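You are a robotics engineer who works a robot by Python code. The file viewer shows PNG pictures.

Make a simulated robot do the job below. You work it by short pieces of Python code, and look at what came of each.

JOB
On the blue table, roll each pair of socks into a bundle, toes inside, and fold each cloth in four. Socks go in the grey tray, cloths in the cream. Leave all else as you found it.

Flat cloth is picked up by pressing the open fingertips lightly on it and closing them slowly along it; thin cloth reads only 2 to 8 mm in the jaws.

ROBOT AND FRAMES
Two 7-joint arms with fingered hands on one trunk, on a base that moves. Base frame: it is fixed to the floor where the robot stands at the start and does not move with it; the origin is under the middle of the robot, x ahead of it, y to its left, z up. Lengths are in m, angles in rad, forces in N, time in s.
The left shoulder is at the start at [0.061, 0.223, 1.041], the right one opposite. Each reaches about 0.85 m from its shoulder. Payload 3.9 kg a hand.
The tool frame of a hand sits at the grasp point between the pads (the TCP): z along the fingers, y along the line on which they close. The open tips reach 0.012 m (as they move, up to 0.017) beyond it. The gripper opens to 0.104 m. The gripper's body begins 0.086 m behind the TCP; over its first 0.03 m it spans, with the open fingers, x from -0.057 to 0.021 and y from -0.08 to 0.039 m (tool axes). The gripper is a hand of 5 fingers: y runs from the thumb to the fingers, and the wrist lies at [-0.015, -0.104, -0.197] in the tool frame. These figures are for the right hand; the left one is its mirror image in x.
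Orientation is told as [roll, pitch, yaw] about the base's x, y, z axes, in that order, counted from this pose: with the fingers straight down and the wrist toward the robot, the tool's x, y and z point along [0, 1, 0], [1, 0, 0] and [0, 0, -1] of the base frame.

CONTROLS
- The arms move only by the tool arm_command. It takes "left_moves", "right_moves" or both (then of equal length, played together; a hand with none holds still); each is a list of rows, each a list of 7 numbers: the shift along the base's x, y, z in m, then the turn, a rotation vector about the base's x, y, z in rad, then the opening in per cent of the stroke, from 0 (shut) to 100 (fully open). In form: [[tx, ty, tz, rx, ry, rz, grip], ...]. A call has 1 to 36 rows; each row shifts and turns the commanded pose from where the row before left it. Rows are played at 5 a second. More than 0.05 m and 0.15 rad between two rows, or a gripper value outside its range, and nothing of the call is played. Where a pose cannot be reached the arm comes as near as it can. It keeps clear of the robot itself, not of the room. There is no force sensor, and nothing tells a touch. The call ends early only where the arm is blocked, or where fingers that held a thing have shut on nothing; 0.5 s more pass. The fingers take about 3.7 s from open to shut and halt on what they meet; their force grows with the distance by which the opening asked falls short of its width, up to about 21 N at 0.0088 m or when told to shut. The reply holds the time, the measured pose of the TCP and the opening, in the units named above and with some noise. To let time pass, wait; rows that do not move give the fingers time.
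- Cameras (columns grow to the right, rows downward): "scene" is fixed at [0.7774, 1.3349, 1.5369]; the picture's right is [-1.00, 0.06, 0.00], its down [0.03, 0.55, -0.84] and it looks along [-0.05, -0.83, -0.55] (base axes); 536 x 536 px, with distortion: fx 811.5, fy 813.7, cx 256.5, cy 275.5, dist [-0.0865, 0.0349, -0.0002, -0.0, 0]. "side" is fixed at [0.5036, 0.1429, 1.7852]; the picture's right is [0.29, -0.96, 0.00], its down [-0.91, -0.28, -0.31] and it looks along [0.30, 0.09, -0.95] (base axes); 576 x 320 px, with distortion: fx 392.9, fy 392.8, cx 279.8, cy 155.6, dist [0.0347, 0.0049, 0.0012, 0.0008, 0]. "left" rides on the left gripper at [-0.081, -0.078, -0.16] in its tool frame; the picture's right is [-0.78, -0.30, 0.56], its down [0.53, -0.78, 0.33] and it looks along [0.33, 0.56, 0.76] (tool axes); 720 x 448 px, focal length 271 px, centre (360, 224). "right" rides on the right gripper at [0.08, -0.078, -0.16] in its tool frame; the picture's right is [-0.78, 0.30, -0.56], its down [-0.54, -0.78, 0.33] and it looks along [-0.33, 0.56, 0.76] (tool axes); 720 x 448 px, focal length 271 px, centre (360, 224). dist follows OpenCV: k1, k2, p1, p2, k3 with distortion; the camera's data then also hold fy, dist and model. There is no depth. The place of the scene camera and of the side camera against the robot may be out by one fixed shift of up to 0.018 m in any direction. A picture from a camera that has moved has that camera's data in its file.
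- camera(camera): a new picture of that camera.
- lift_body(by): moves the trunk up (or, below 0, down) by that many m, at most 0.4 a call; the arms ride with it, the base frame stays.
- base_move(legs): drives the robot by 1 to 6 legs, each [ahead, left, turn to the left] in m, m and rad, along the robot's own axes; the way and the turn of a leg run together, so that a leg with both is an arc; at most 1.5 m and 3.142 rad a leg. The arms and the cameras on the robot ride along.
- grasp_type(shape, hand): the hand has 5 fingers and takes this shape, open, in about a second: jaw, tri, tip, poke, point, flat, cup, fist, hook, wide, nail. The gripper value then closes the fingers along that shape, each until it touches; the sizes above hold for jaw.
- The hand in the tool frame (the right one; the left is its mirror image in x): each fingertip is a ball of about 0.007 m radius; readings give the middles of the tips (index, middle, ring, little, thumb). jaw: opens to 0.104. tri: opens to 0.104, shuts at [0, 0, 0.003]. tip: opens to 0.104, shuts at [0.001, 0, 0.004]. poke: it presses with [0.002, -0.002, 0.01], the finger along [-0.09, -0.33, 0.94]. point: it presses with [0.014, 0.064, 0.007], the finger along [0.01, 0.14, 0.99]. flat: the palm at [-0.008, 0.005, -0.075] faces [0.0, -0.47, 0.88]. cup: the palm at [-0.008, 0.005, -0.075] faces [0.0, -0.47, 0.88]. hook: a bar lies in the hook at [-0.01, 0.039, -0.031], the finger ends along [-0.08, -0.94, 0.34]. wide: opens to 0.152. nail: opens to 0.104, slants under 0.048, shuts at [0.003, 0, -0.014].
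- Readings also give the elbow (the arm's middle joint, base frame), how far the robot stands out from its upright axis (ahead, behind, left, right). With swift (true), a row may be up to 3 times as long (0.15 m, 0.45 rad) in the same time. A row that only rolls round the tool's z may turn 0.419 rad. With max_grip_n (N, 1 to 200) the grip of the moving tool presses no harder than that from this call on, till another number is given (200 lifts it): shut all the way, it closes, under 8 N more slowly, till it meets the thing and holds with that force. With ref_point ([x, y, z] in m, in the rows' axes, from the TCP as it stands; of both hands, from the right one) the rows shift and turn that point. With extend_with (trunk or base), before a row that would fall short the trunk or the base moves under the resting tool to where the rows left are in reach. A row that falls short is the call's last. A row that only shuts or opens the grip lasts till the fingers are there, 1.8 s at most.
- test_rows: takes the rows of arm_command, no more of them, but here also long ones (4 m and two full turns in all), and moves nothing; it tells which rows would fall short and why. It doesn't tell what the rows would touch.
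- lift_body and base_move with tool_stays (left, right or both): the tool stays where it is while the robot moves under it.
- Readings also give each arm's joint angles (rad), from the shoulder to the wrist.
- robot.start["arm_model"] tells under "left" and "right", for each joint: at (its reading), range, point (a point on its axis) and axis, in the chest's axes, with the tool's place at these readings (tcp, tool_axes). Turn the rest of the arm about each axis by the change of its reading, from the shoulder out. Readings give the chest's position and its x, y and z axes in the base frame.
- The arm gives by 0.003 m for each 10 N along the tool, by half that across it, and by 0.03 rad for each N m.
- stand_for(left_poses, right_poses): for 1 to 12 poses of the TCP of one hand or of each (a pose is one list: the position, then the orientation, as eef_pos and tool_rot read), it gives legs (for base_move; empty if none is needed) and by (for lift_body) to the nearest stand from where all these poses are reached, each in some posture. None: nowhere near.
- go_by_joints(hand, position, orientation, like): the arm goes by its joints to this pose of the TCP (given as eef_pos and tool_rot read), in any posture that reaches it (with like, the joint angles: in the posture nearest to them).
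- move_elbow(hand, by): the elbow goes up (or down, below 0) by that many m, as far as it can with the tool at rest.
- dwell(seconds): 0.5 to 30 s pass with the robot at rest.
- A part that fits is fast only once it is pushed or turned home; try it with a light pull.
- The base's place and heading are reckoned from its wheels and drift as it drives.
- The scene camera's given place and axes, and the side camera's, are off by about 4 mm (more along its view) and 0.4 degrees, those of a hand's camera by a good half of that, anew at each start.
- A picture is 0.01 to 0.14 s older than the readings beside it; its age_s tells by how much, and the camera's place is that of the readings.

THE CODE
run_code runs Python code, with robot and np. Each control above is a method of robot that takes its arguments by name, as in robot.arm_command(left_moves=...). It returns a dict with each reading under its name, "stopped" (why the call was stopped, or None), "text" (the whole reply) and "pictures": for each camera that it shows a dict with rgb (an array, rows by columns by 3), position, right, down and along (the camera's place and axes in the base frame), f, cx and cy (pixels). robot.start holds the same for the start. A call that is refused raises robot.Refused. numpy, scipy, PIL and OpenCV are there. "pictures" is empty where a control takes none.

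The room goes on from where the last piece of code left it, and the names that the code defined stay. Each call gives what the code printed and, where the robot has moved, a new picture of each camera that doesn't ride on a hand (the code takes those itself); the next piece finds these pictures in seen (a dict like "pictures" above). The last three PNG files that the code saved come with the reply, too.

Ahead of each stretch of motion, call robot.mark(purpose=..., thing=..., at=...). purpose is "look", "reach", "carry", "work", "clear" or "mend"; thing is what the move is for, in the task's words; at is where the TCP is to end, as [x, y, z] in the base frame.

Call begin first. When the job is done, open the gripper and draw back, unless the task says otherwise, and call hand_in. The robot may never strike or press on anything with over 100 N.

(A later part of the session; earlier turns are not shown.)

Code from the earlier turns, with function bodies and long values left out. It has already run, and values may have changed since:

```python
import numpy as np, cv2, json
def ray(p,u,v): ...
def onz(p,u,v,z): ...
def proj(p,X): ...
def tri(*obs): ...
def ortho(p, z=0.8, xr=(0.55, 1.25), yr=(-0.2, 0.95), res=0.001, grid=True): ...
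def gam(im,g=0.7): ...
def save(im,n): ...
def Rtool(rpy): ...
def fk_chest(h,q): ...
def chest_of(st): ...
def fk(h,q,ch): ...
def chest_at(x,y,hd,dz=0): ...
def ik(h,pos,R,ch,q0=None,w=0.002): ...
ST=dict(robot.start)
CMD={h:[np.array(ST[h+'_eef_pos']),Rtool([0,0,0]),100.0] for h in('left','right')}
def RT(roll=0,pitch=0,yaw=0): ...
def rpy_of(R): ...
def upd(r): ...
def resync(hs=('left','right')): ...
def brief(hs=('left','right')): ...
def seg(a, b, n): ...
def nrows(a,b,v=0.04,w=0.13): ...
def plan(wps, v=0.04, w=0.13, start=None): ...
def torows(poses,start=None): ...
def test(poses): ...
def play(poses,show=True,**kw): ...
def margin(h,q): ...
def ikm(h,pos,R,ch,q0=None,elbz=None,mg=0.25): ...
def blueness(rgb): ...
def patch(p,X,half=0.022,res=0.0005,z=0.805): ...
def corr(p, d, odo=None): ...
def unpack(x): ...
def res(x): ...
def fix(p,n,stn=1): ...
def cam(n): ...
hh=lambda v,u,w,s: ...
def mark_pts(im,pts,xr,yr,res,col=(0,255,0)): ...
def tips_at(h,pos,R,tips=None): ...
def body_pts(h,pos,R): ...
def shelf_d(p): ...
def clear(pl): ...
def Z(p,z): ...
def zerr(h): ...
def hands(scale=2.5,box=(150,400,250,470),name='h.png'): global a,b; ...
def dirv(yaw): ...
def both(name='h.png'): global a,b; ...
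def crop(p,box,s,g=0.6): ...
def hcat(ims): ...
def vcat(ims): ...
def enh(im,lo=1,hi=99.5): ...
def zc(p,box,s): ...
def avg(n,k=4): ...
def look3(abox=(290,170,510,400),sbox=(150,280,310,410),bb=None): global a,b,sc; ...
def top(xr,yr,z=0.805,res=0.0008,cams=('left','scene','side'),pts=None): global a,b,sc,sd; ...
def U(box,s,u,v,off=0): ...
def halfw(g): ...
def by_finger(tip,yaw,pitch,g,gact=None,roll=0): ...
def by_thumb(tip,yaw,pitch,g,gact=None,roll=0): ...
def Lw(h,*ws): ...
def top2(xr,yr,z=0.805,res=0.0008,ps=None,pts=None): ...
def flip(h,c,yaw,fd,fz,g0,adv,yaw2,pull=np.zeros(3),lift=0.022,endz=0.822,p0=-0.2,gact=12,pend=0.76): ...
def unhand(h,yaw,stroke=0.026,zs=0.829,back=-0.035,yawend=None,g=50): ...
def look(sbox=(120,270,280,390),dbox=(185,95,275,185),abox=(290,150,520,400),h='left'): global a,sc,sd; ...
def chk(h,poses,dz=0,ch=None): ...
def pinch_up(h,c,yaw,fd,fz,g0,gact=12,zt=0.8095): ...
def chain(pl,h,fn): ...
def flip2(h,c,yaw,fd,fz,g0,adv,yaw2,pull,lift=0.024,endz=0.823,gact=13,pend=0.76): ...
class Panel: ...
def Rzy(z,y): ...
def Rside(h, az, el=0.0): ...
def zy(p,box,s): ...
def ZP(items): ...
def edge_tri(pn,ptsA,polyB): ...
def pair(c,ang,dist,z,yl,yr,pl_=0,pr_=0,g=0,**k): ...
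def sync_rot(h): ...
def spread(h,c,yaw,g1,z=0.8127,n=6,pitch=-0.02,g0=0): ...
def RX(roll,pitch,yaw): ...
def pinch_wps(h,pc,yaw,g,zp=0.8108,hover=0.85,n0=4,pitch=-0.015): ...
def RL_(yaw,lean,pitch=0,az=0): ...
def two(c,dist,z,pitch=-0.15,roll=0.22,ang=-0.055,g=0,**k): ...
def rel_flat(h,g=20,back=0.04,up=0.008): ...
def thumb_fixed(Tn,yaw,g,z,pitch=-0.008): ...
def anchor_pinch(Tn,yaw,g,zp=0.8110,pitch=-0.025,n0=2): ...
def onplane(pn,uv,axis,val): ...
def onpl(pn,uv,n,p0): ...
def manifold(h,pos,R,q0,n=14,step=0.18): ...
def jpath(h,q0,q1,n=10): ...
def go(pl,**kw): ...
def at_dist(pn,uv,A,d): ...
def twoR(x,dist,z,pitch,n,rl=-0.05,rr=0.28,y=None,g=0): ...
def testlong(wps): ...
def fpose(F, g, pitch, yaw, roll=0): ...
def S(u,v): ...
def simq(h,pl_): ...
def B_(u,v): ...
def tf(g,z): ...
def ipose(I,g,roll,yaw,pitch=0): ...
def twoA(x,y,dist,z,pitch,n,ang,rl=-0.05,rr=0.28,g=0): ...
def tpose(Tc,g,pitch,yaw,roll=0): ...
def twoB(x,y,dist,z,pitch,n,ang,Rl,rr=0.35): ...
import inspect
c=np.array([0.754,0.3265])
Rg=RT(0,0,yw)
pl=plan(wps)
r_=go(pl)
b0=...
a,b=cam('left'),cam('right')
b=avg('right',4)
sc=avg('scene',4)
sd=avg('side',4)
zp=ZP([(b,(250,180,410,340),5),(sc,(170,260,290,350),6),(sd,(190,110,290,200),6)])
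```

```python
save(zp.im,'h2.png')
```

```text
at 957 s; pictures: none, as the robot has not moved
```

View /workdir/runs/start0/h2.png

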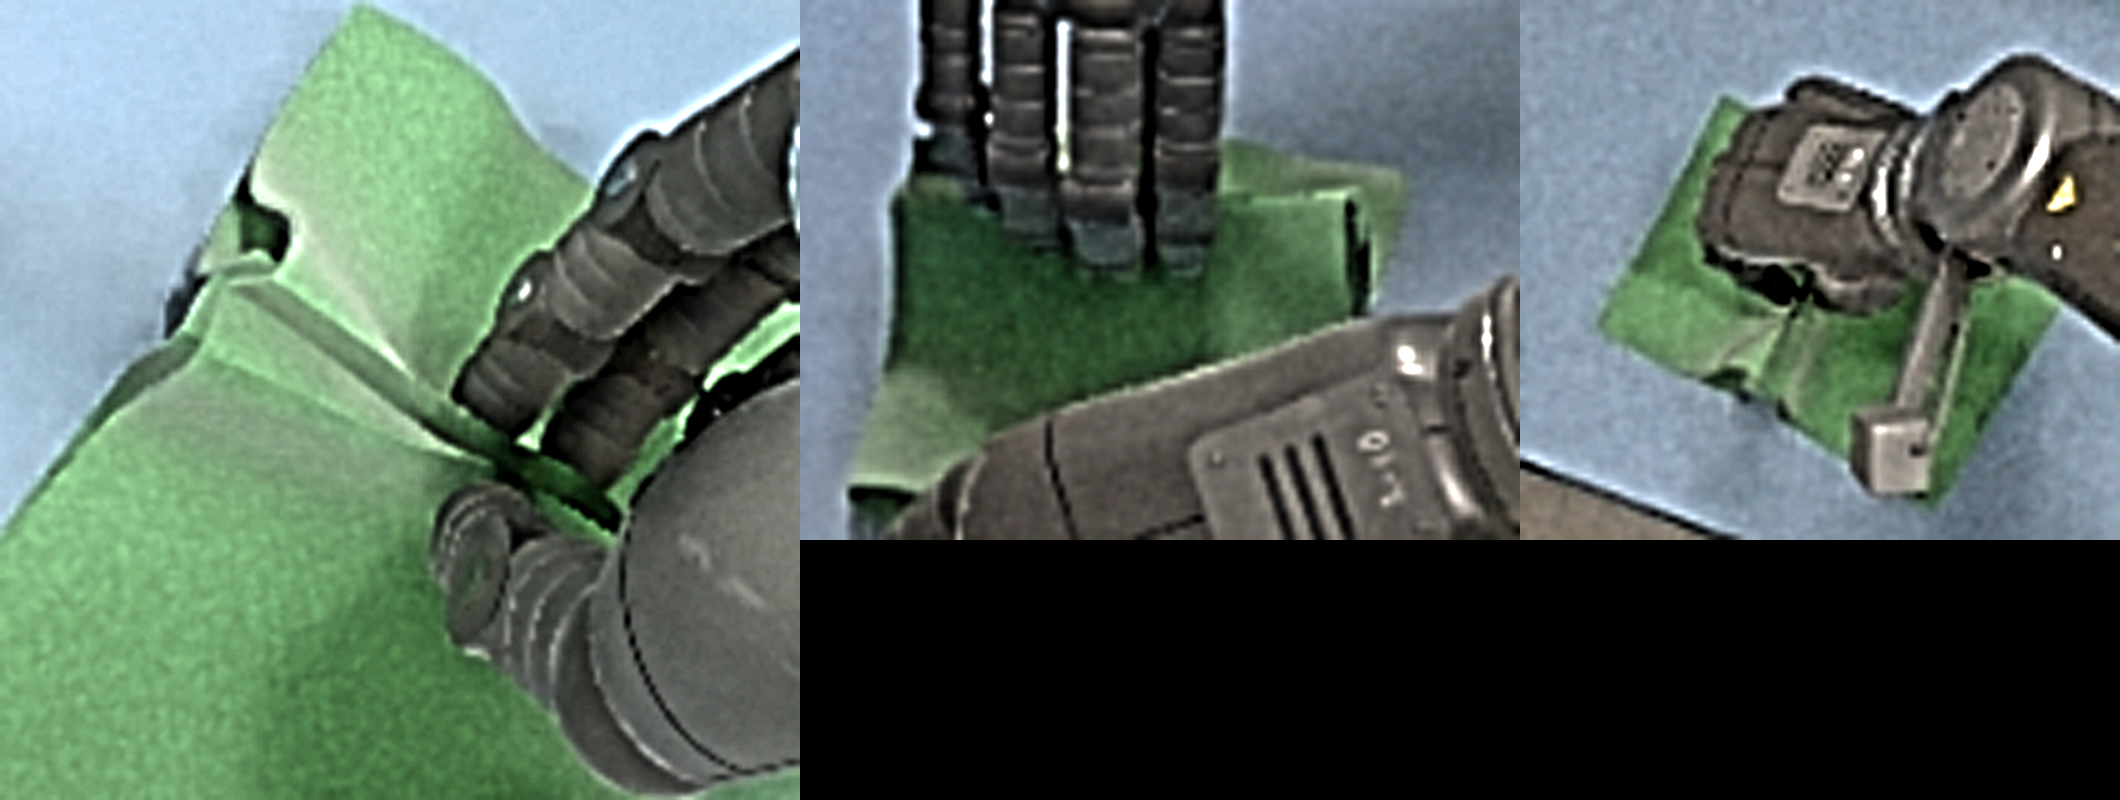

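```python
wps=Lw('right',(((0.752,c[1],0.92),RT(0,-0.12,1.44),0),6),(((0.754,0.315,0.985),RT(0,-0.38,1.12),0),5),(((0.76,0.28,1.05),RT(0,-0.38,0.6),0),6),(((0.77,0.23,1.11),RT(0,-0.16,-0.02),0),7))
pl=plan(wps); clear(pl)
robot.mark(purpose='carry',thing='green cloth',at=[0.77,0.23,1.11])
go(pl)
a,b,sc,sd=[avg(n,3) for n in ('left','right','scene','side')]
save(gam(np.vstack([a['rgb'],b['rgb']])),'h.png')
```

```text
right rows 24 shelf clearance 0.053 at 23 body over table 0.079
r [0.7712, 0.2319, 1.1082] [0.003, -0.162, -0.014] w 0.0073 err mm [ 1.2  1.9 -1.8] er [ 0.003 -0.002  0.006] q [2.197, 0.463, -2.164, 2.047, 1.052, -1.051, 1.752] elb [0.537, -0.039, 1.416]
t 962.7 stopped None chest [0.2641, 0.3299, 1.2497]
at 963 s; pictures: scene, side, h.png
```

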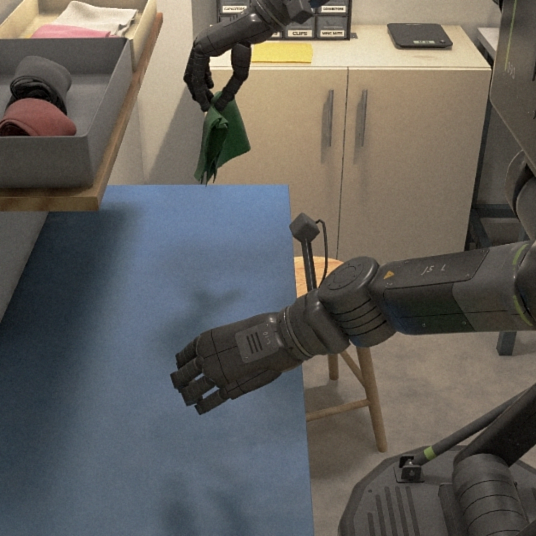

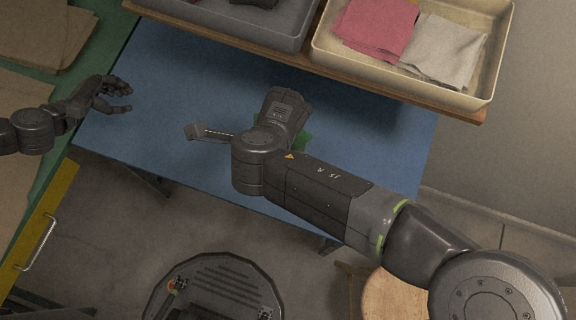

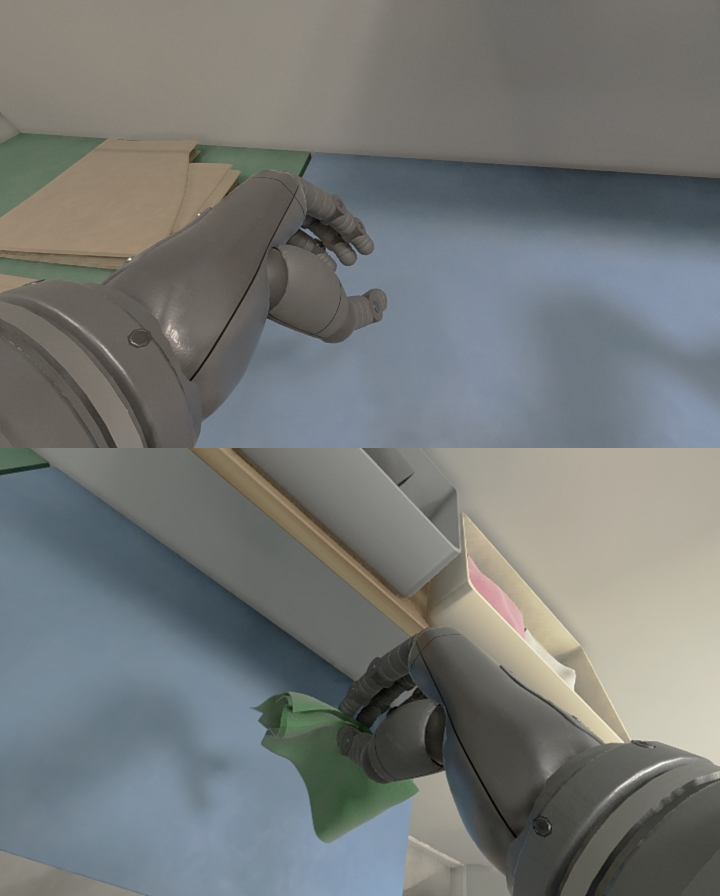

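```python
b=avg('right',4); sc=avg('scene',6)
zp=ZP([(b,(235,225,435,405),4),(sc,(175,75,275,195),6)]); save(zp.im,'h.png')
```

```text
at 963 s; pictures: h.png
```

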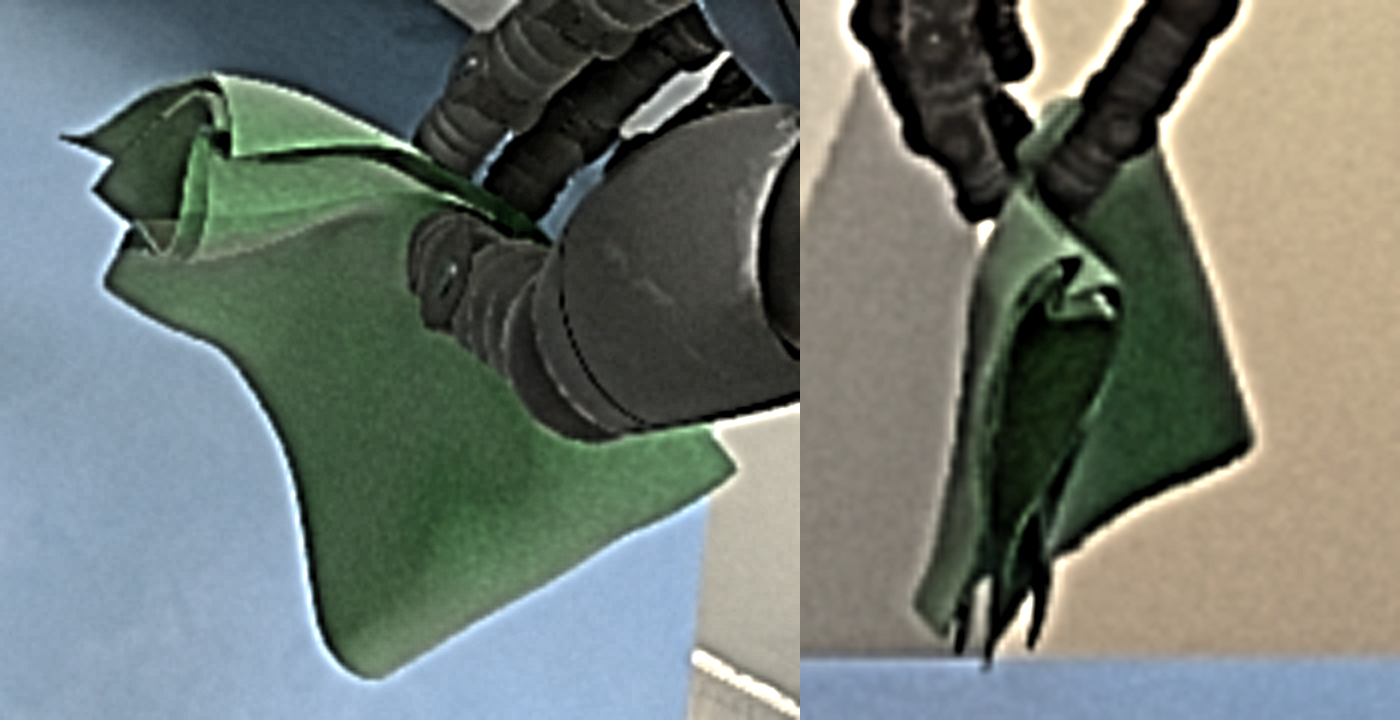

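```python
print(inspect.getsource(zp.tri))
for n,p,q in [('fold corner near leaf',(370,678),(1250,447)),('raw corner A',(107,287),(1033,648)),('raw corner B',(62,137),(960,652)),('raw C',(95,188),(988,668)),('top fold corner',(737,468),(1155,140)),('apex +y',(215,78),(1075,250))]:
    print(n,zp.tri(p,q))
sd=avg('side',6)
zp2=ZP([(sd,(325,0,525,115),5),(sc,(20,0,170,60),5)]); save(zp2.im,'h.png')
```

```text
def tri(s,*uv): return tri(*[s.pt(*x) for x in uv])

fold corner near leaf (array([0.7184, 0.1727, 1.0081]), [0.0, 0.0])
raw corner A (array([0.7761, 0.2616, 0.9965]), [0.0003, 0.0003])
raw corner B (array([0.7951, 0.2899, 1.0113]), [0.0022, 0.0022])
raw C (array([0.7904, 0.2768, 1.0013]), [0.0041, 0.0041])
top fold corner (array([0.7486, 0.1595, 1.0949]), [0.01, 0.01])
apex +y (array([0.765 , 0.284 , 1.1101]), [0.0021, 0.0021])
at 963 s; pictures: h.png
```

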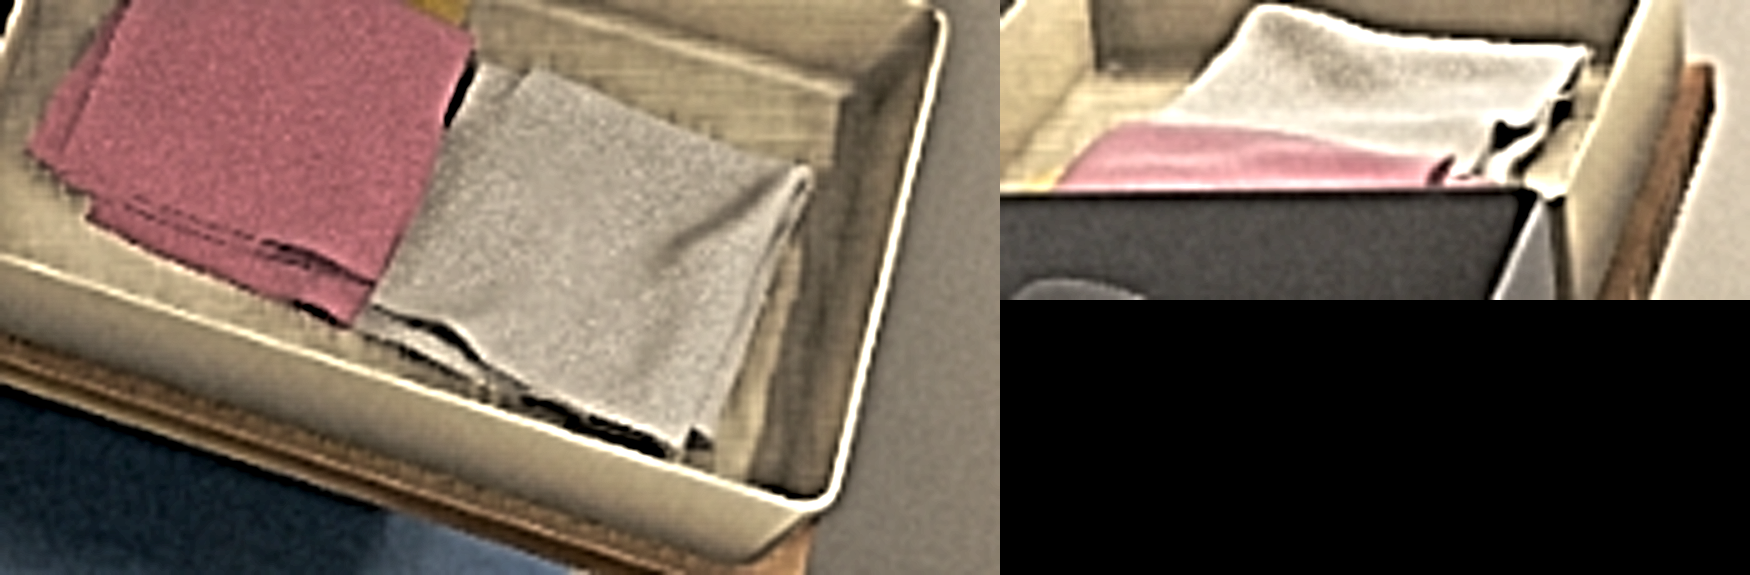

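```python
yy=-0.004
def RR(p,r=-0.1,y=-0.03): return RT(r,p,y)
wps=Lw('right',(((0.78,0.10,1.215),RR(-0.16,-0.05),0),6),(((0.81,yy+0.01,1.277),RR(-0.16),0),4),(((0.845,yy,1.285),RR(-0.16),0),2),(((0.895,yy,1.275),RR(-0.17),0),3),(((0.935,yy,1.25),RR(-0.19),0),3),(((0.97,yy,1.225),RR(-0.21),0),3),(((1.0,yy,1.208),RR(-0.23),0),3),(((1.012,yy,1.194),RR(-0.24),0),2))
pl=plan(wps); clear(pl); print(robot.test_rows(**torows(pl))['text'])
ch=chest_of(ST); print(simq('right',pl['right'][::3]+[pl['right'][-1]]))
```

```text
right rows 26 shelf clearance 0.008 at 25 body over table 0.352
every row is in reach
right fingertips at the last pose, as now bent (base frame): [[1.025, 0.003, 1.191], [1.024, -0.014, 1.193], [1.019, -0.031, 1.197], [1.016, -0.044, 1.211], [1.006, -0.004, 1.189]]
[array([ 2.25,  0.52, -2.17,  2.05,  1.11, -1.04,  1.66]), array([ 2.37,  0.7 , -2.18,  2.02,  1.26, -1.04,  1.38]), array([ 2.45,  0.83, -2.18,  1.91,  1.4 , -1.07,  1.07]), array([ 2.48,  0.89, -2.16,  1.71,  1.51, -1.1 ,  0.75]), array([ 2.38,  0.79, -2.14,  1.48,  1.56, -1.04,  0.63]), array([ 2.27,  0.7 , -2.12,  1.3 ,  1.58, -0.97,  0.57]), array([ 2.16,  0.63, -2.12,  1.16,  1.58, -0.89,  0.53]), array([ 2.06,  0.56, -2.1 ,  1.01,  1.6 , -0.82,  0.48]), array([ 1.98,  0.5 , -2.08,  0.87,  1.62, -0.77,  0.42]), array([ 1.96,  0.48, -2.08,  0.84,  1.62, -0.75,  0.41])]
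at 963 s; pictures: scene, side
```

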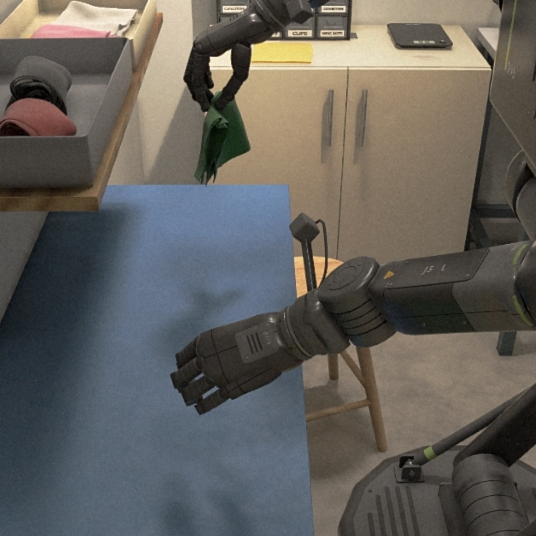

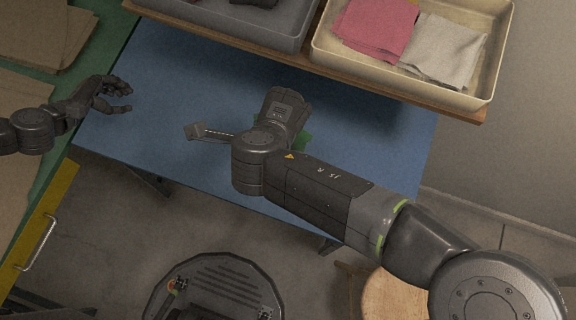

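```python
robot.mark(purpose='carry',thing='green cloth',at=[1.012,yy,1.194])
go({'right':pl['right'][:21]})
b,sc,sd=[avg(n,4) for n in ('right','scene','side')]
zp=ZP([(b,(160,170,480,448),2.5),(sc,(20,0,170,60),5)]) if False else ZP([(b,(180,170,480,448),3),(sc,(20,0,170,60),5)]); save(zp.im,'h.png')
```

```text
r [0.9713, -0.0027, 1.2241] [-0.099, -0.213, -0.024] w 0.0073 err mm [ 1.3  1.3 -0.9] er [ 0.001 -0.003  0.006] q [2.087, 0.592, -2.089, 1.075, 1.569, -0.841, 0.51] elb [0.534, -0.076, 1.38]
t 968.1 stopped None chest [0.2645, 0.329, 1.2501]
at 968 s; pictures: scene, side, h.png
```

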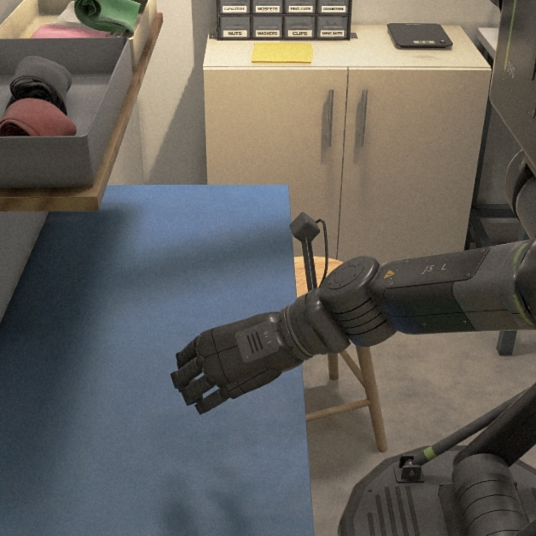

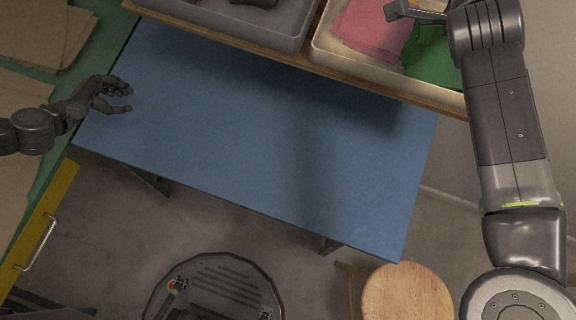

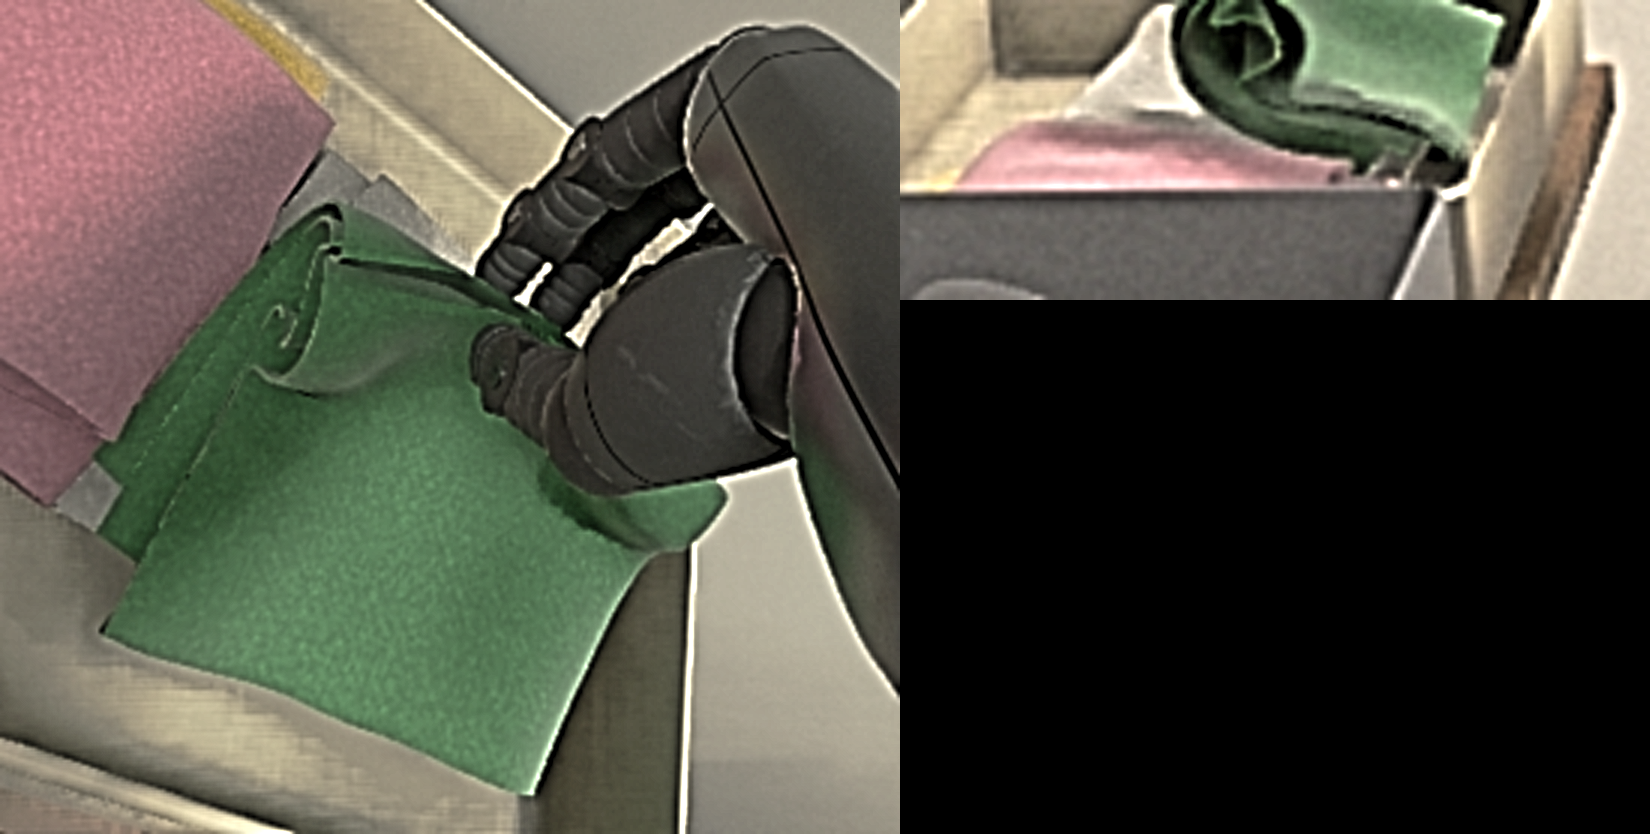

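```python
go({'right':pl['right'][21:]})
b,sc,sd=[avg(n,4) for n in ('right','scene','side')]
zp=ZP([(b,(180,170,480,448),3),(sc,(20,0,170,60),5),(sd,(380,0,480,110),5)]); save(zp.im,'h.png')
```

```text
r [1.0135, -0.003, 1.1927] [-0.101, -0.244, -0.023] w 0.0073 err mm [ 1.5  1.  -1.3] er [-0.001 -0.004  0.007] q [1.948, 0.497, -2.04, 0.862, 1.581, -0.761, 0.424] elb [0.565, -0.05, 1.35]
t 969.8 stopped None chest [0.2648, 0.3291, 1.2501]
at 970 s; pictures: scene, side
```

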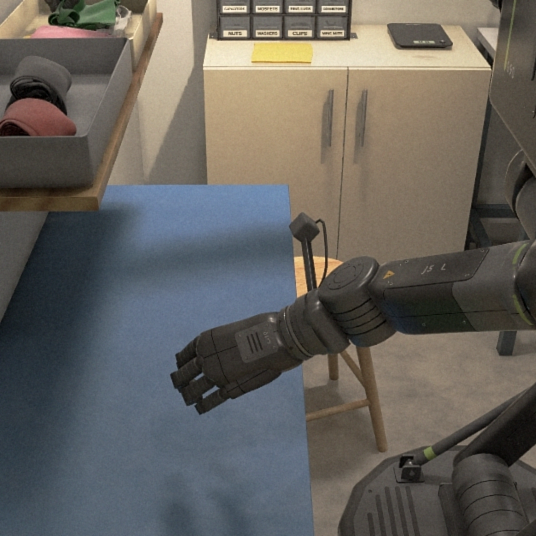

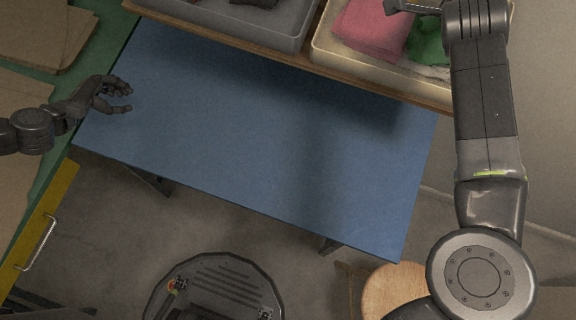

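View /workdir/runs/start0/h.png

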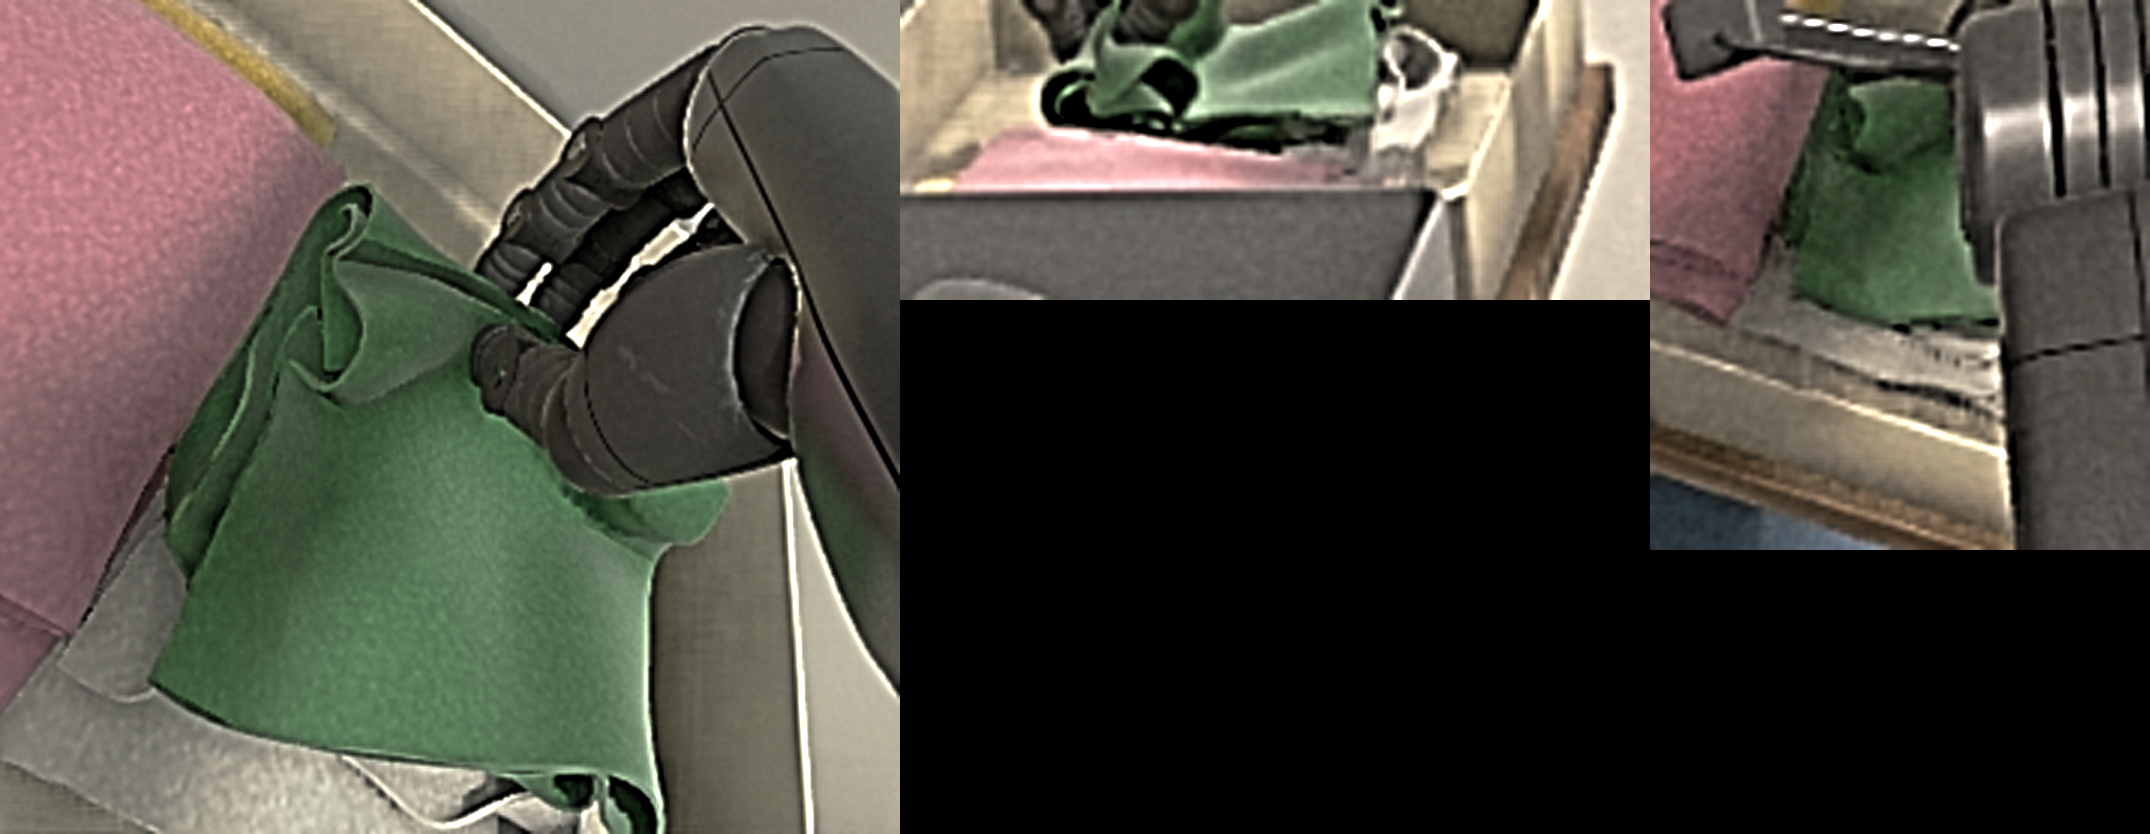

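```python
b=avg('right',8); sc=avg('scene',10); sd=avg('side',10)
zp=ZP([(b,(160,290,480,448),4)]); im1=zp.im
zp=ZP([(sc,(40,0,160,50),8)]); im2=zp.im
im=np.zeros((im1.shape[0]+im2.shape[0],max(im1.shape[1],im2.shape[1]),3),np.uint8); im[:im1.shape[0],:im1.shape[1]]=im1; im[im1.shape[0]:,:im2.shape[1]]=im2
save(im,'h.png')
```

```text
at 970 s; pictures: h.png
```

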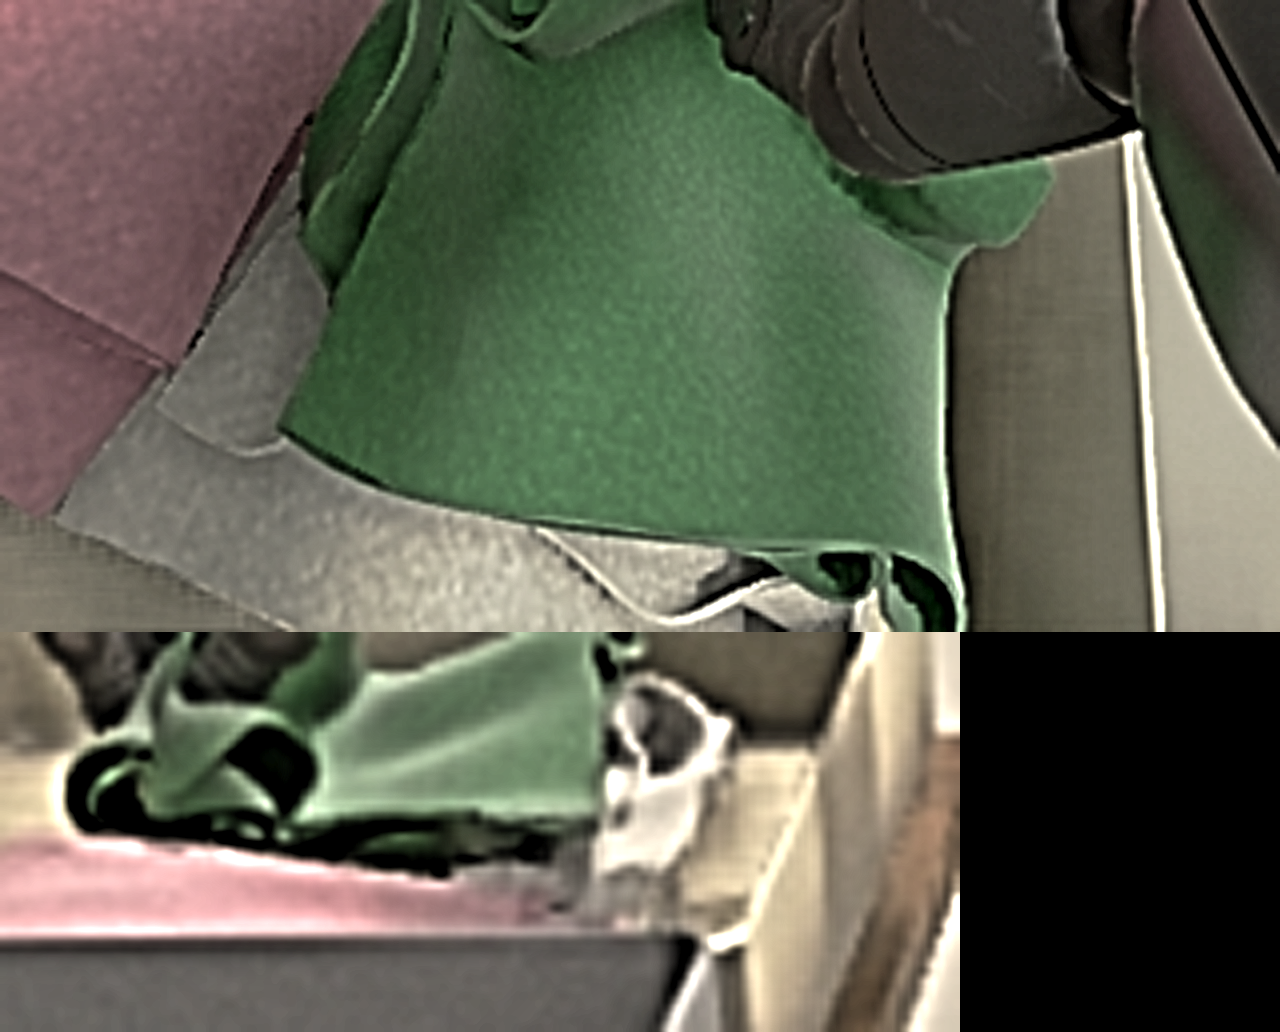

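```python
wps=Lw('right',(((0.985,yy,1.212),RR(-0.22),0),3),(((0.952,yy,1.238),RR(-0.2),0),3),(((0.922,yy,1.27),RR(-0.18),0),3),(((0.912,yy,1.305),RR(-0.17),0),3))
pl=plan(wps)
robot.mark(purpose='mend',thing='white cloth',at=[0.912,yy,1.305])
go(pl)
b=avg('right',6); sc=avg('scene',8); sd=avg('side',8)
def vst(*ims):
    W=max(i.shape[1] for i in ims); return np.vstack([np.pad(i,((0,0),(0,W-i.shape[1]),(0,0))) for i in ims])
zpa=ZP([(b,(200,200,520,448),3),(sd,(380,0,500,110),5)]); zpb=ZP([(sc,(40,0,160,50),8)])
save(vst(zpa.im,zpb.im),'h.png')
```

```text
r [0.9137, -0.003, 1.3041] [-0.098, -0.175, -0.024] w 0.0073 err mm [ 1.7  1.  -0.9] er [ 0.002 -0.005  0.006] q [2.276, 0.66, -2.058, 1.19, 1.637, -1.044, 0.475] elb [0.495, -0.093, 1.417]
t 972.8 stopped None chest [0.2645, 0.3288, 1.25]
at 974 s; pictures: scene, side, h.png
```

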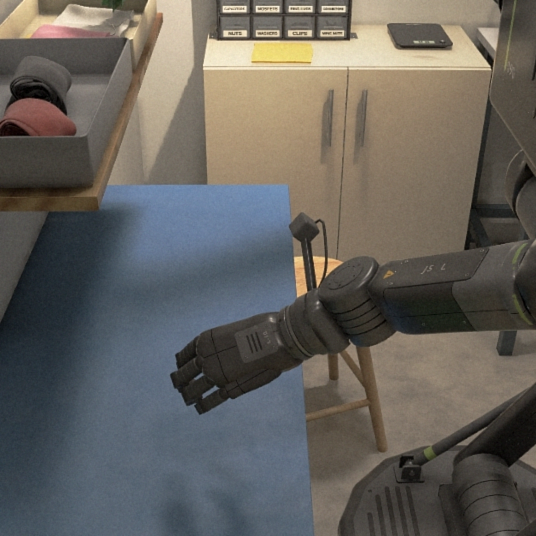

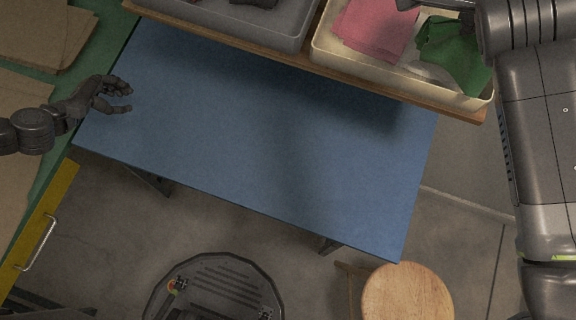

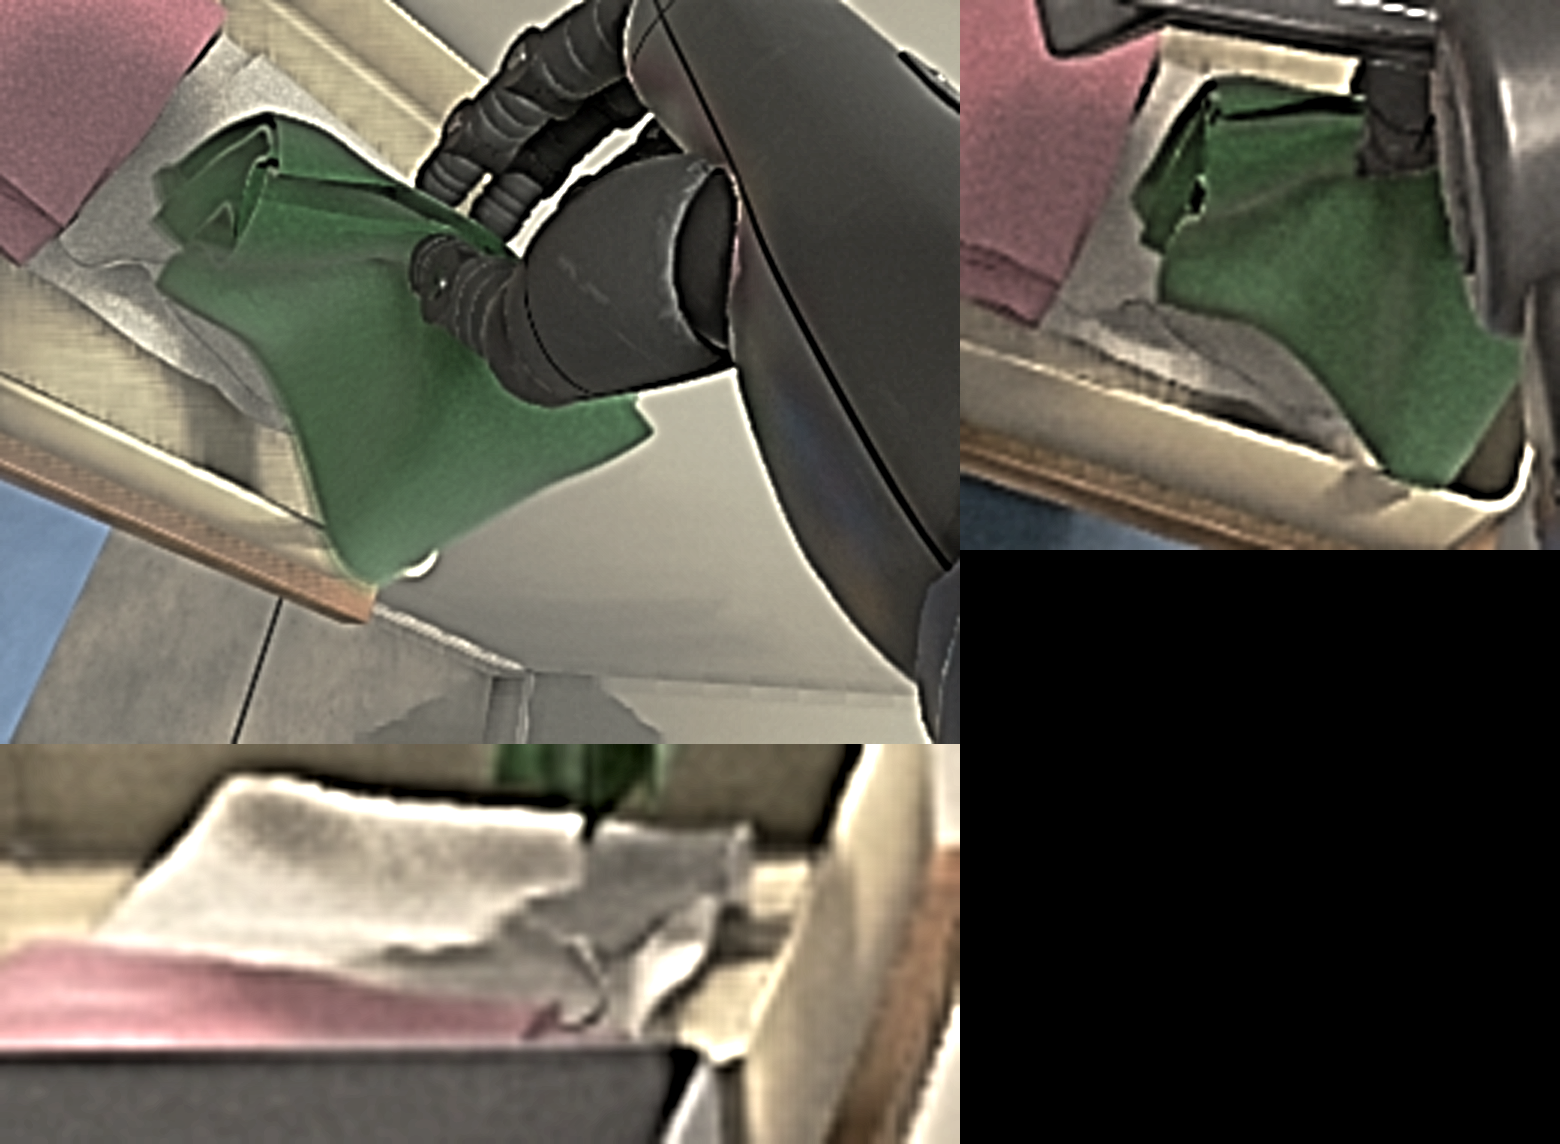

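```python
yy=-0.002
wps=Lw('right',(((0.912,yy,1.283),RR(-0.10),0),2),(((0.93,yy,1.272),RR(-0.10),0),2),(((0.952,yy,1.265),RR(-0.11),0),2),(((0.977,yy,1.252),RR(-0.12),0),2),(((0.996,yy,1.233),RR(-0.14),0),2),(((1.009,yy,1.212),RR(-0.16),0),2),(((1.016,yy,1.194),RR(-0.17),0),2))
pl=plan(wps); clear(pl); print(robot.test_rows(**torows(pl))['text'])
ch=chest_of(ST); print(simq('right',pl['right'][1::2]))
```

```text
right rows 14 shelf clearance 0.008 at 13 body over table 0.419
every row is in reach
right fingertips at the last pose, as now bent (base frame): [[1.029, 0.005, 1.191], [1.028, -0.012, 1.193], [1.023, -0.029, 1.196], [1.021, -0.042, 1.211], [1.01, -0.002, 1.19]]
[array([ 2.24,  0.63, -2.06,  1.14,  1.68, -1.08,  0.44]), array([ 2.19,  0.59, -2.05,  1.06,  1.69, -1.06,  0.41]), array([ 2.13,  0.54, -2.04,  0.94,  1.7 , -1.03,  0.36]), array([ 2.06,  0.47, -2.02,  0.8 ,  1.72, -1.  ,  0.29]), array([ 2.  ,  0.43, -2.01,  0.71,  1.73, -0.95,  0.26]), array([ 1.95,  0.41, -2.01,  0.68,  1.72, -0.9 ,  0.26]), array([ 1.91,  0.41, -2.02,  0.67,  1.71, -0.85,  0.27])]
at 974 s; pictures: scene, side
```

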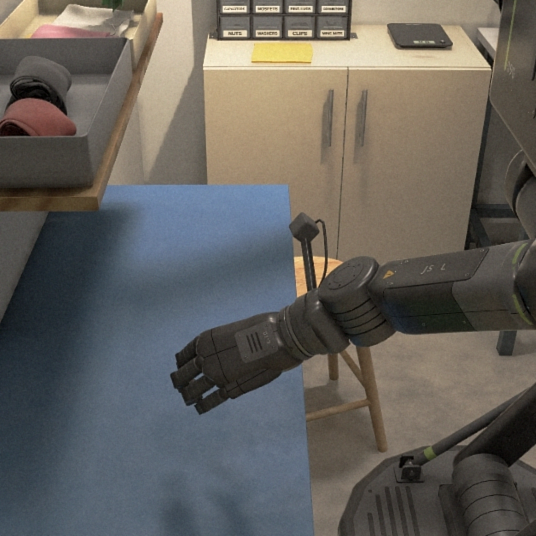

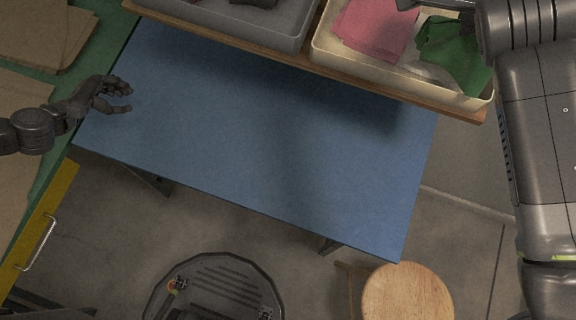

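```python
print('fold corner', zpa.tri((372,587),(1425,488)))
print('raw corner top leaf', zpa.tri((157,285),(1160,298)))
print('raw corner', zpa.tri((155,218),(1143,245)), zpa.tri((155,178),(1135,197)))
print('white near left bottom', zpa.tri((22,265),(1040,333)), 'top', zpa.tri((58,238),(1075,305)))
for u in [(500,30),(590,70),(660,30)]:
    for y in (0.05,-0.06): 
        p_,uv=zpb.pt(*u); 
        print(u,y, end=' '); 
        try:
            o,d=ray(p_,*uv) if False else (None,None)
        except: pass
        print(uv)
        break
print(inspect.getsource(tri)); 
print('white near edge z=1.16', [zpa.z(u,1.16).round(3) for u in [(1200,390),(1290,420),(1335,445)]])
```

```text
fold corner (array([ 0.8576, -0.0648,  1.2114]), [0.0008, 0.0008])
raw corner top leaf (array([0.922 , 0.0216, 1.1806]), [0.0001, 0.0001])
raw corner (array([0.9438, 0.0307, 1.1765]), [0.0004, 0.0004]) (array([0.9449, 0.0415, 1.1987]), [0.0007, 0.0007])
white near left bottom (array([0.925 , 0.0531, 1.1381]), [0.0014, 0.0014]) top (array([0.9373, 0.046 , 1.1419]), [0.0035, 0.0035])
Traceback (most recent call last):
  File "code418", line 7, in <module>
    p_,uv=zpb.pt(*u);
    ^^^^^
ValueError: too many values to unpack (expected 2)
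at 974 s; pictures: none, as the robot has not moved
```

```python
for X in [(0.8576,-0.0648,1.2114),(0.922,0.0216,1.1806),(0.9438,0.0307,1.1765),(0.945,0.0415,1.1987),(0.88,-0.065,1.20),(0.90,-0.065,1.195),(0.92,-0.065,1.195)]:
    u,v=proj(sc,np.array([X]))[0]; print(X,((u-40+.5)*8).round(),((v+.5)*8).round())
for u in [(1040,333),(1075,305),(1200,390),(1290,420),(1335,445),(1150,300),(1260,395)]:
    print(u,np.round(zpa.z(u,1.158),3))
save(zpb.im,'h.png')
```

```text
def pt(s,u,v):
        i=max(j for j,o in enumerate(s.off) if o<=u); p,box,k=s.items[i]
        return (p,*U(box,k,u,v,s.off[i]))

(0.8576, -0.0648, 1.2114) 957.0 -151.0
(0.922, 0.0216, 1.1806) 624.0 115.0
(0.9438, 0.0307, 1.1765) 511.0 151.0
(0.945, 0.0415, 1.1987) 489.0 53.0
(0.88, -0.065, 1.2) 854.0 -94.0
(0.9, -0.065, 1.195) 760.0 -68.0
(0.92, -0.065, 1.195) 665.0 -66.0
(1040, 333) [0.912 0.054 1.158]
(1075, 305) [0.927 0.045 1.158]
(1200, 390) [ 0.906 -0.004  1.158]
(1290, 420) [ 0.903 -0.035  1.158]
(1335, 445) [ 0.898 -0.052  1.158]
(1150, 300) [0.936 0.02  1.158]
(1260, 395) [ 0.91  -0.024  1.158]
at 974 s; pictures: h.png
```

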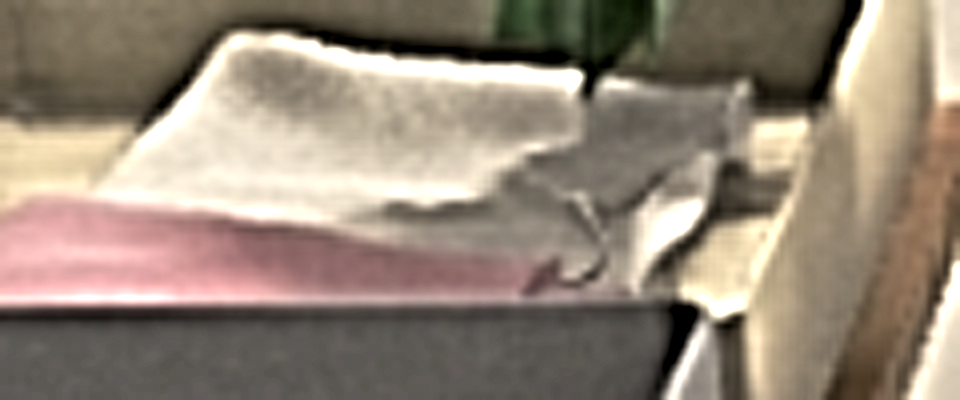

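```python
yy=0.002
wps=Lw('right',(((0.926,yy,1.287),RR(-0.10,-0.1,0.33),0),4),(((0.94,yy,1.274),RR(-0.10,-0.1,0.33),0),2),(((0.962,yy,1.265),RR(-0.11,-0.1,0.28),0),2),(((0.984,yy,1.251),RR(-0.13,-0.1,0.22),0),2),(((1.002,yy-0.001,1.232),RR(-0.15,-0.1,0.15),0),2),(((1.013,yy-0.002,1.212),RR(-0.17,-0.1,0.09),0),2),(((1.019,yy-0.003,1.194),RR(-0.19,-0.1,0.05),0),2))
pl=plan(wps); clear(pl); t_=robot.test_rows(**torows(pl))['text']; print(t_)
ch=chest_of(ST); print(simq('right',pl['right'][1::2]))
if t_.startswith('every row'):
    robot.mark(purpose='carry',thing='green cloth',at=[1.019,0,1.194])
    go({'right':pl['right'][:10]})
def trayview():
    global b,sc,sd,zpa,zpb
    b=avg('right',6); sc=avg('scene',8); sd=avg('side',8)
    zpa=ZP([(b,(180,190,500,448),3),(sd,(380,0,500,110),5)]); zpb=ZP([(sc,(40,0,160,50),8)])
    save(vst(zpa.im,zpb.im),'h.png')
trayview()
```

```text
right rows 16 shelf clearance 0.008 at 15 body over table 0.419
every row is in reach
right fingertips at the last pose, as now bent (base frame): [[1.032, 0.007, 1.191], [1.032, -0.01, 1.193], [1.028, -0.027, 1.197], [1.027, -0.041, 1.211], [1.013, -0.001, 1.19]]
[array([ 2.2 ,  0.66, -1.98,  1.09,  1.76, -1.05,  0.19]), array([ 2.12,  0.63, -1.88,  0.95,  1.89, -1.09, -0.11]), array([ 2.08,  0.6 , -1.88,  0.89,  1.89, -1.07, -0.14]), array([ 2.03,  0.53, -1.88,  0.78,  1.89, -1.04, -0.14]), array([ 1.99,  0.47, -1.89,  0.68,  1.88, -1.  , -0.11]), array([ 1.95,  0.43, -1.92,  0.62,  1.85, -0.94, -0.04]), array([ 1.92,  0.42, -1.95,  0.63,  1.81, -0.88,  0.05]), array([ 1.9 ,  0.42, -1.99,  0.67,  1.76, -0.82,  0.15])]
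r [0.9859, 0.0034, 1.25] [-0.103, -0.131, 0.229] w 0.0073 err mm [ 1.9  1.4 -1. ] er [-0.003 -0.002  0.009] q [1.991, 0.48, -1.895, 0.693, 1.878, -0.991, -0.112] elb [0.562, -0.044, 1.366]
t 976.7 stopped None chest [0.2648, 0.329, 1.2502]
at 977 s; pictures: scene, side, h.png
```

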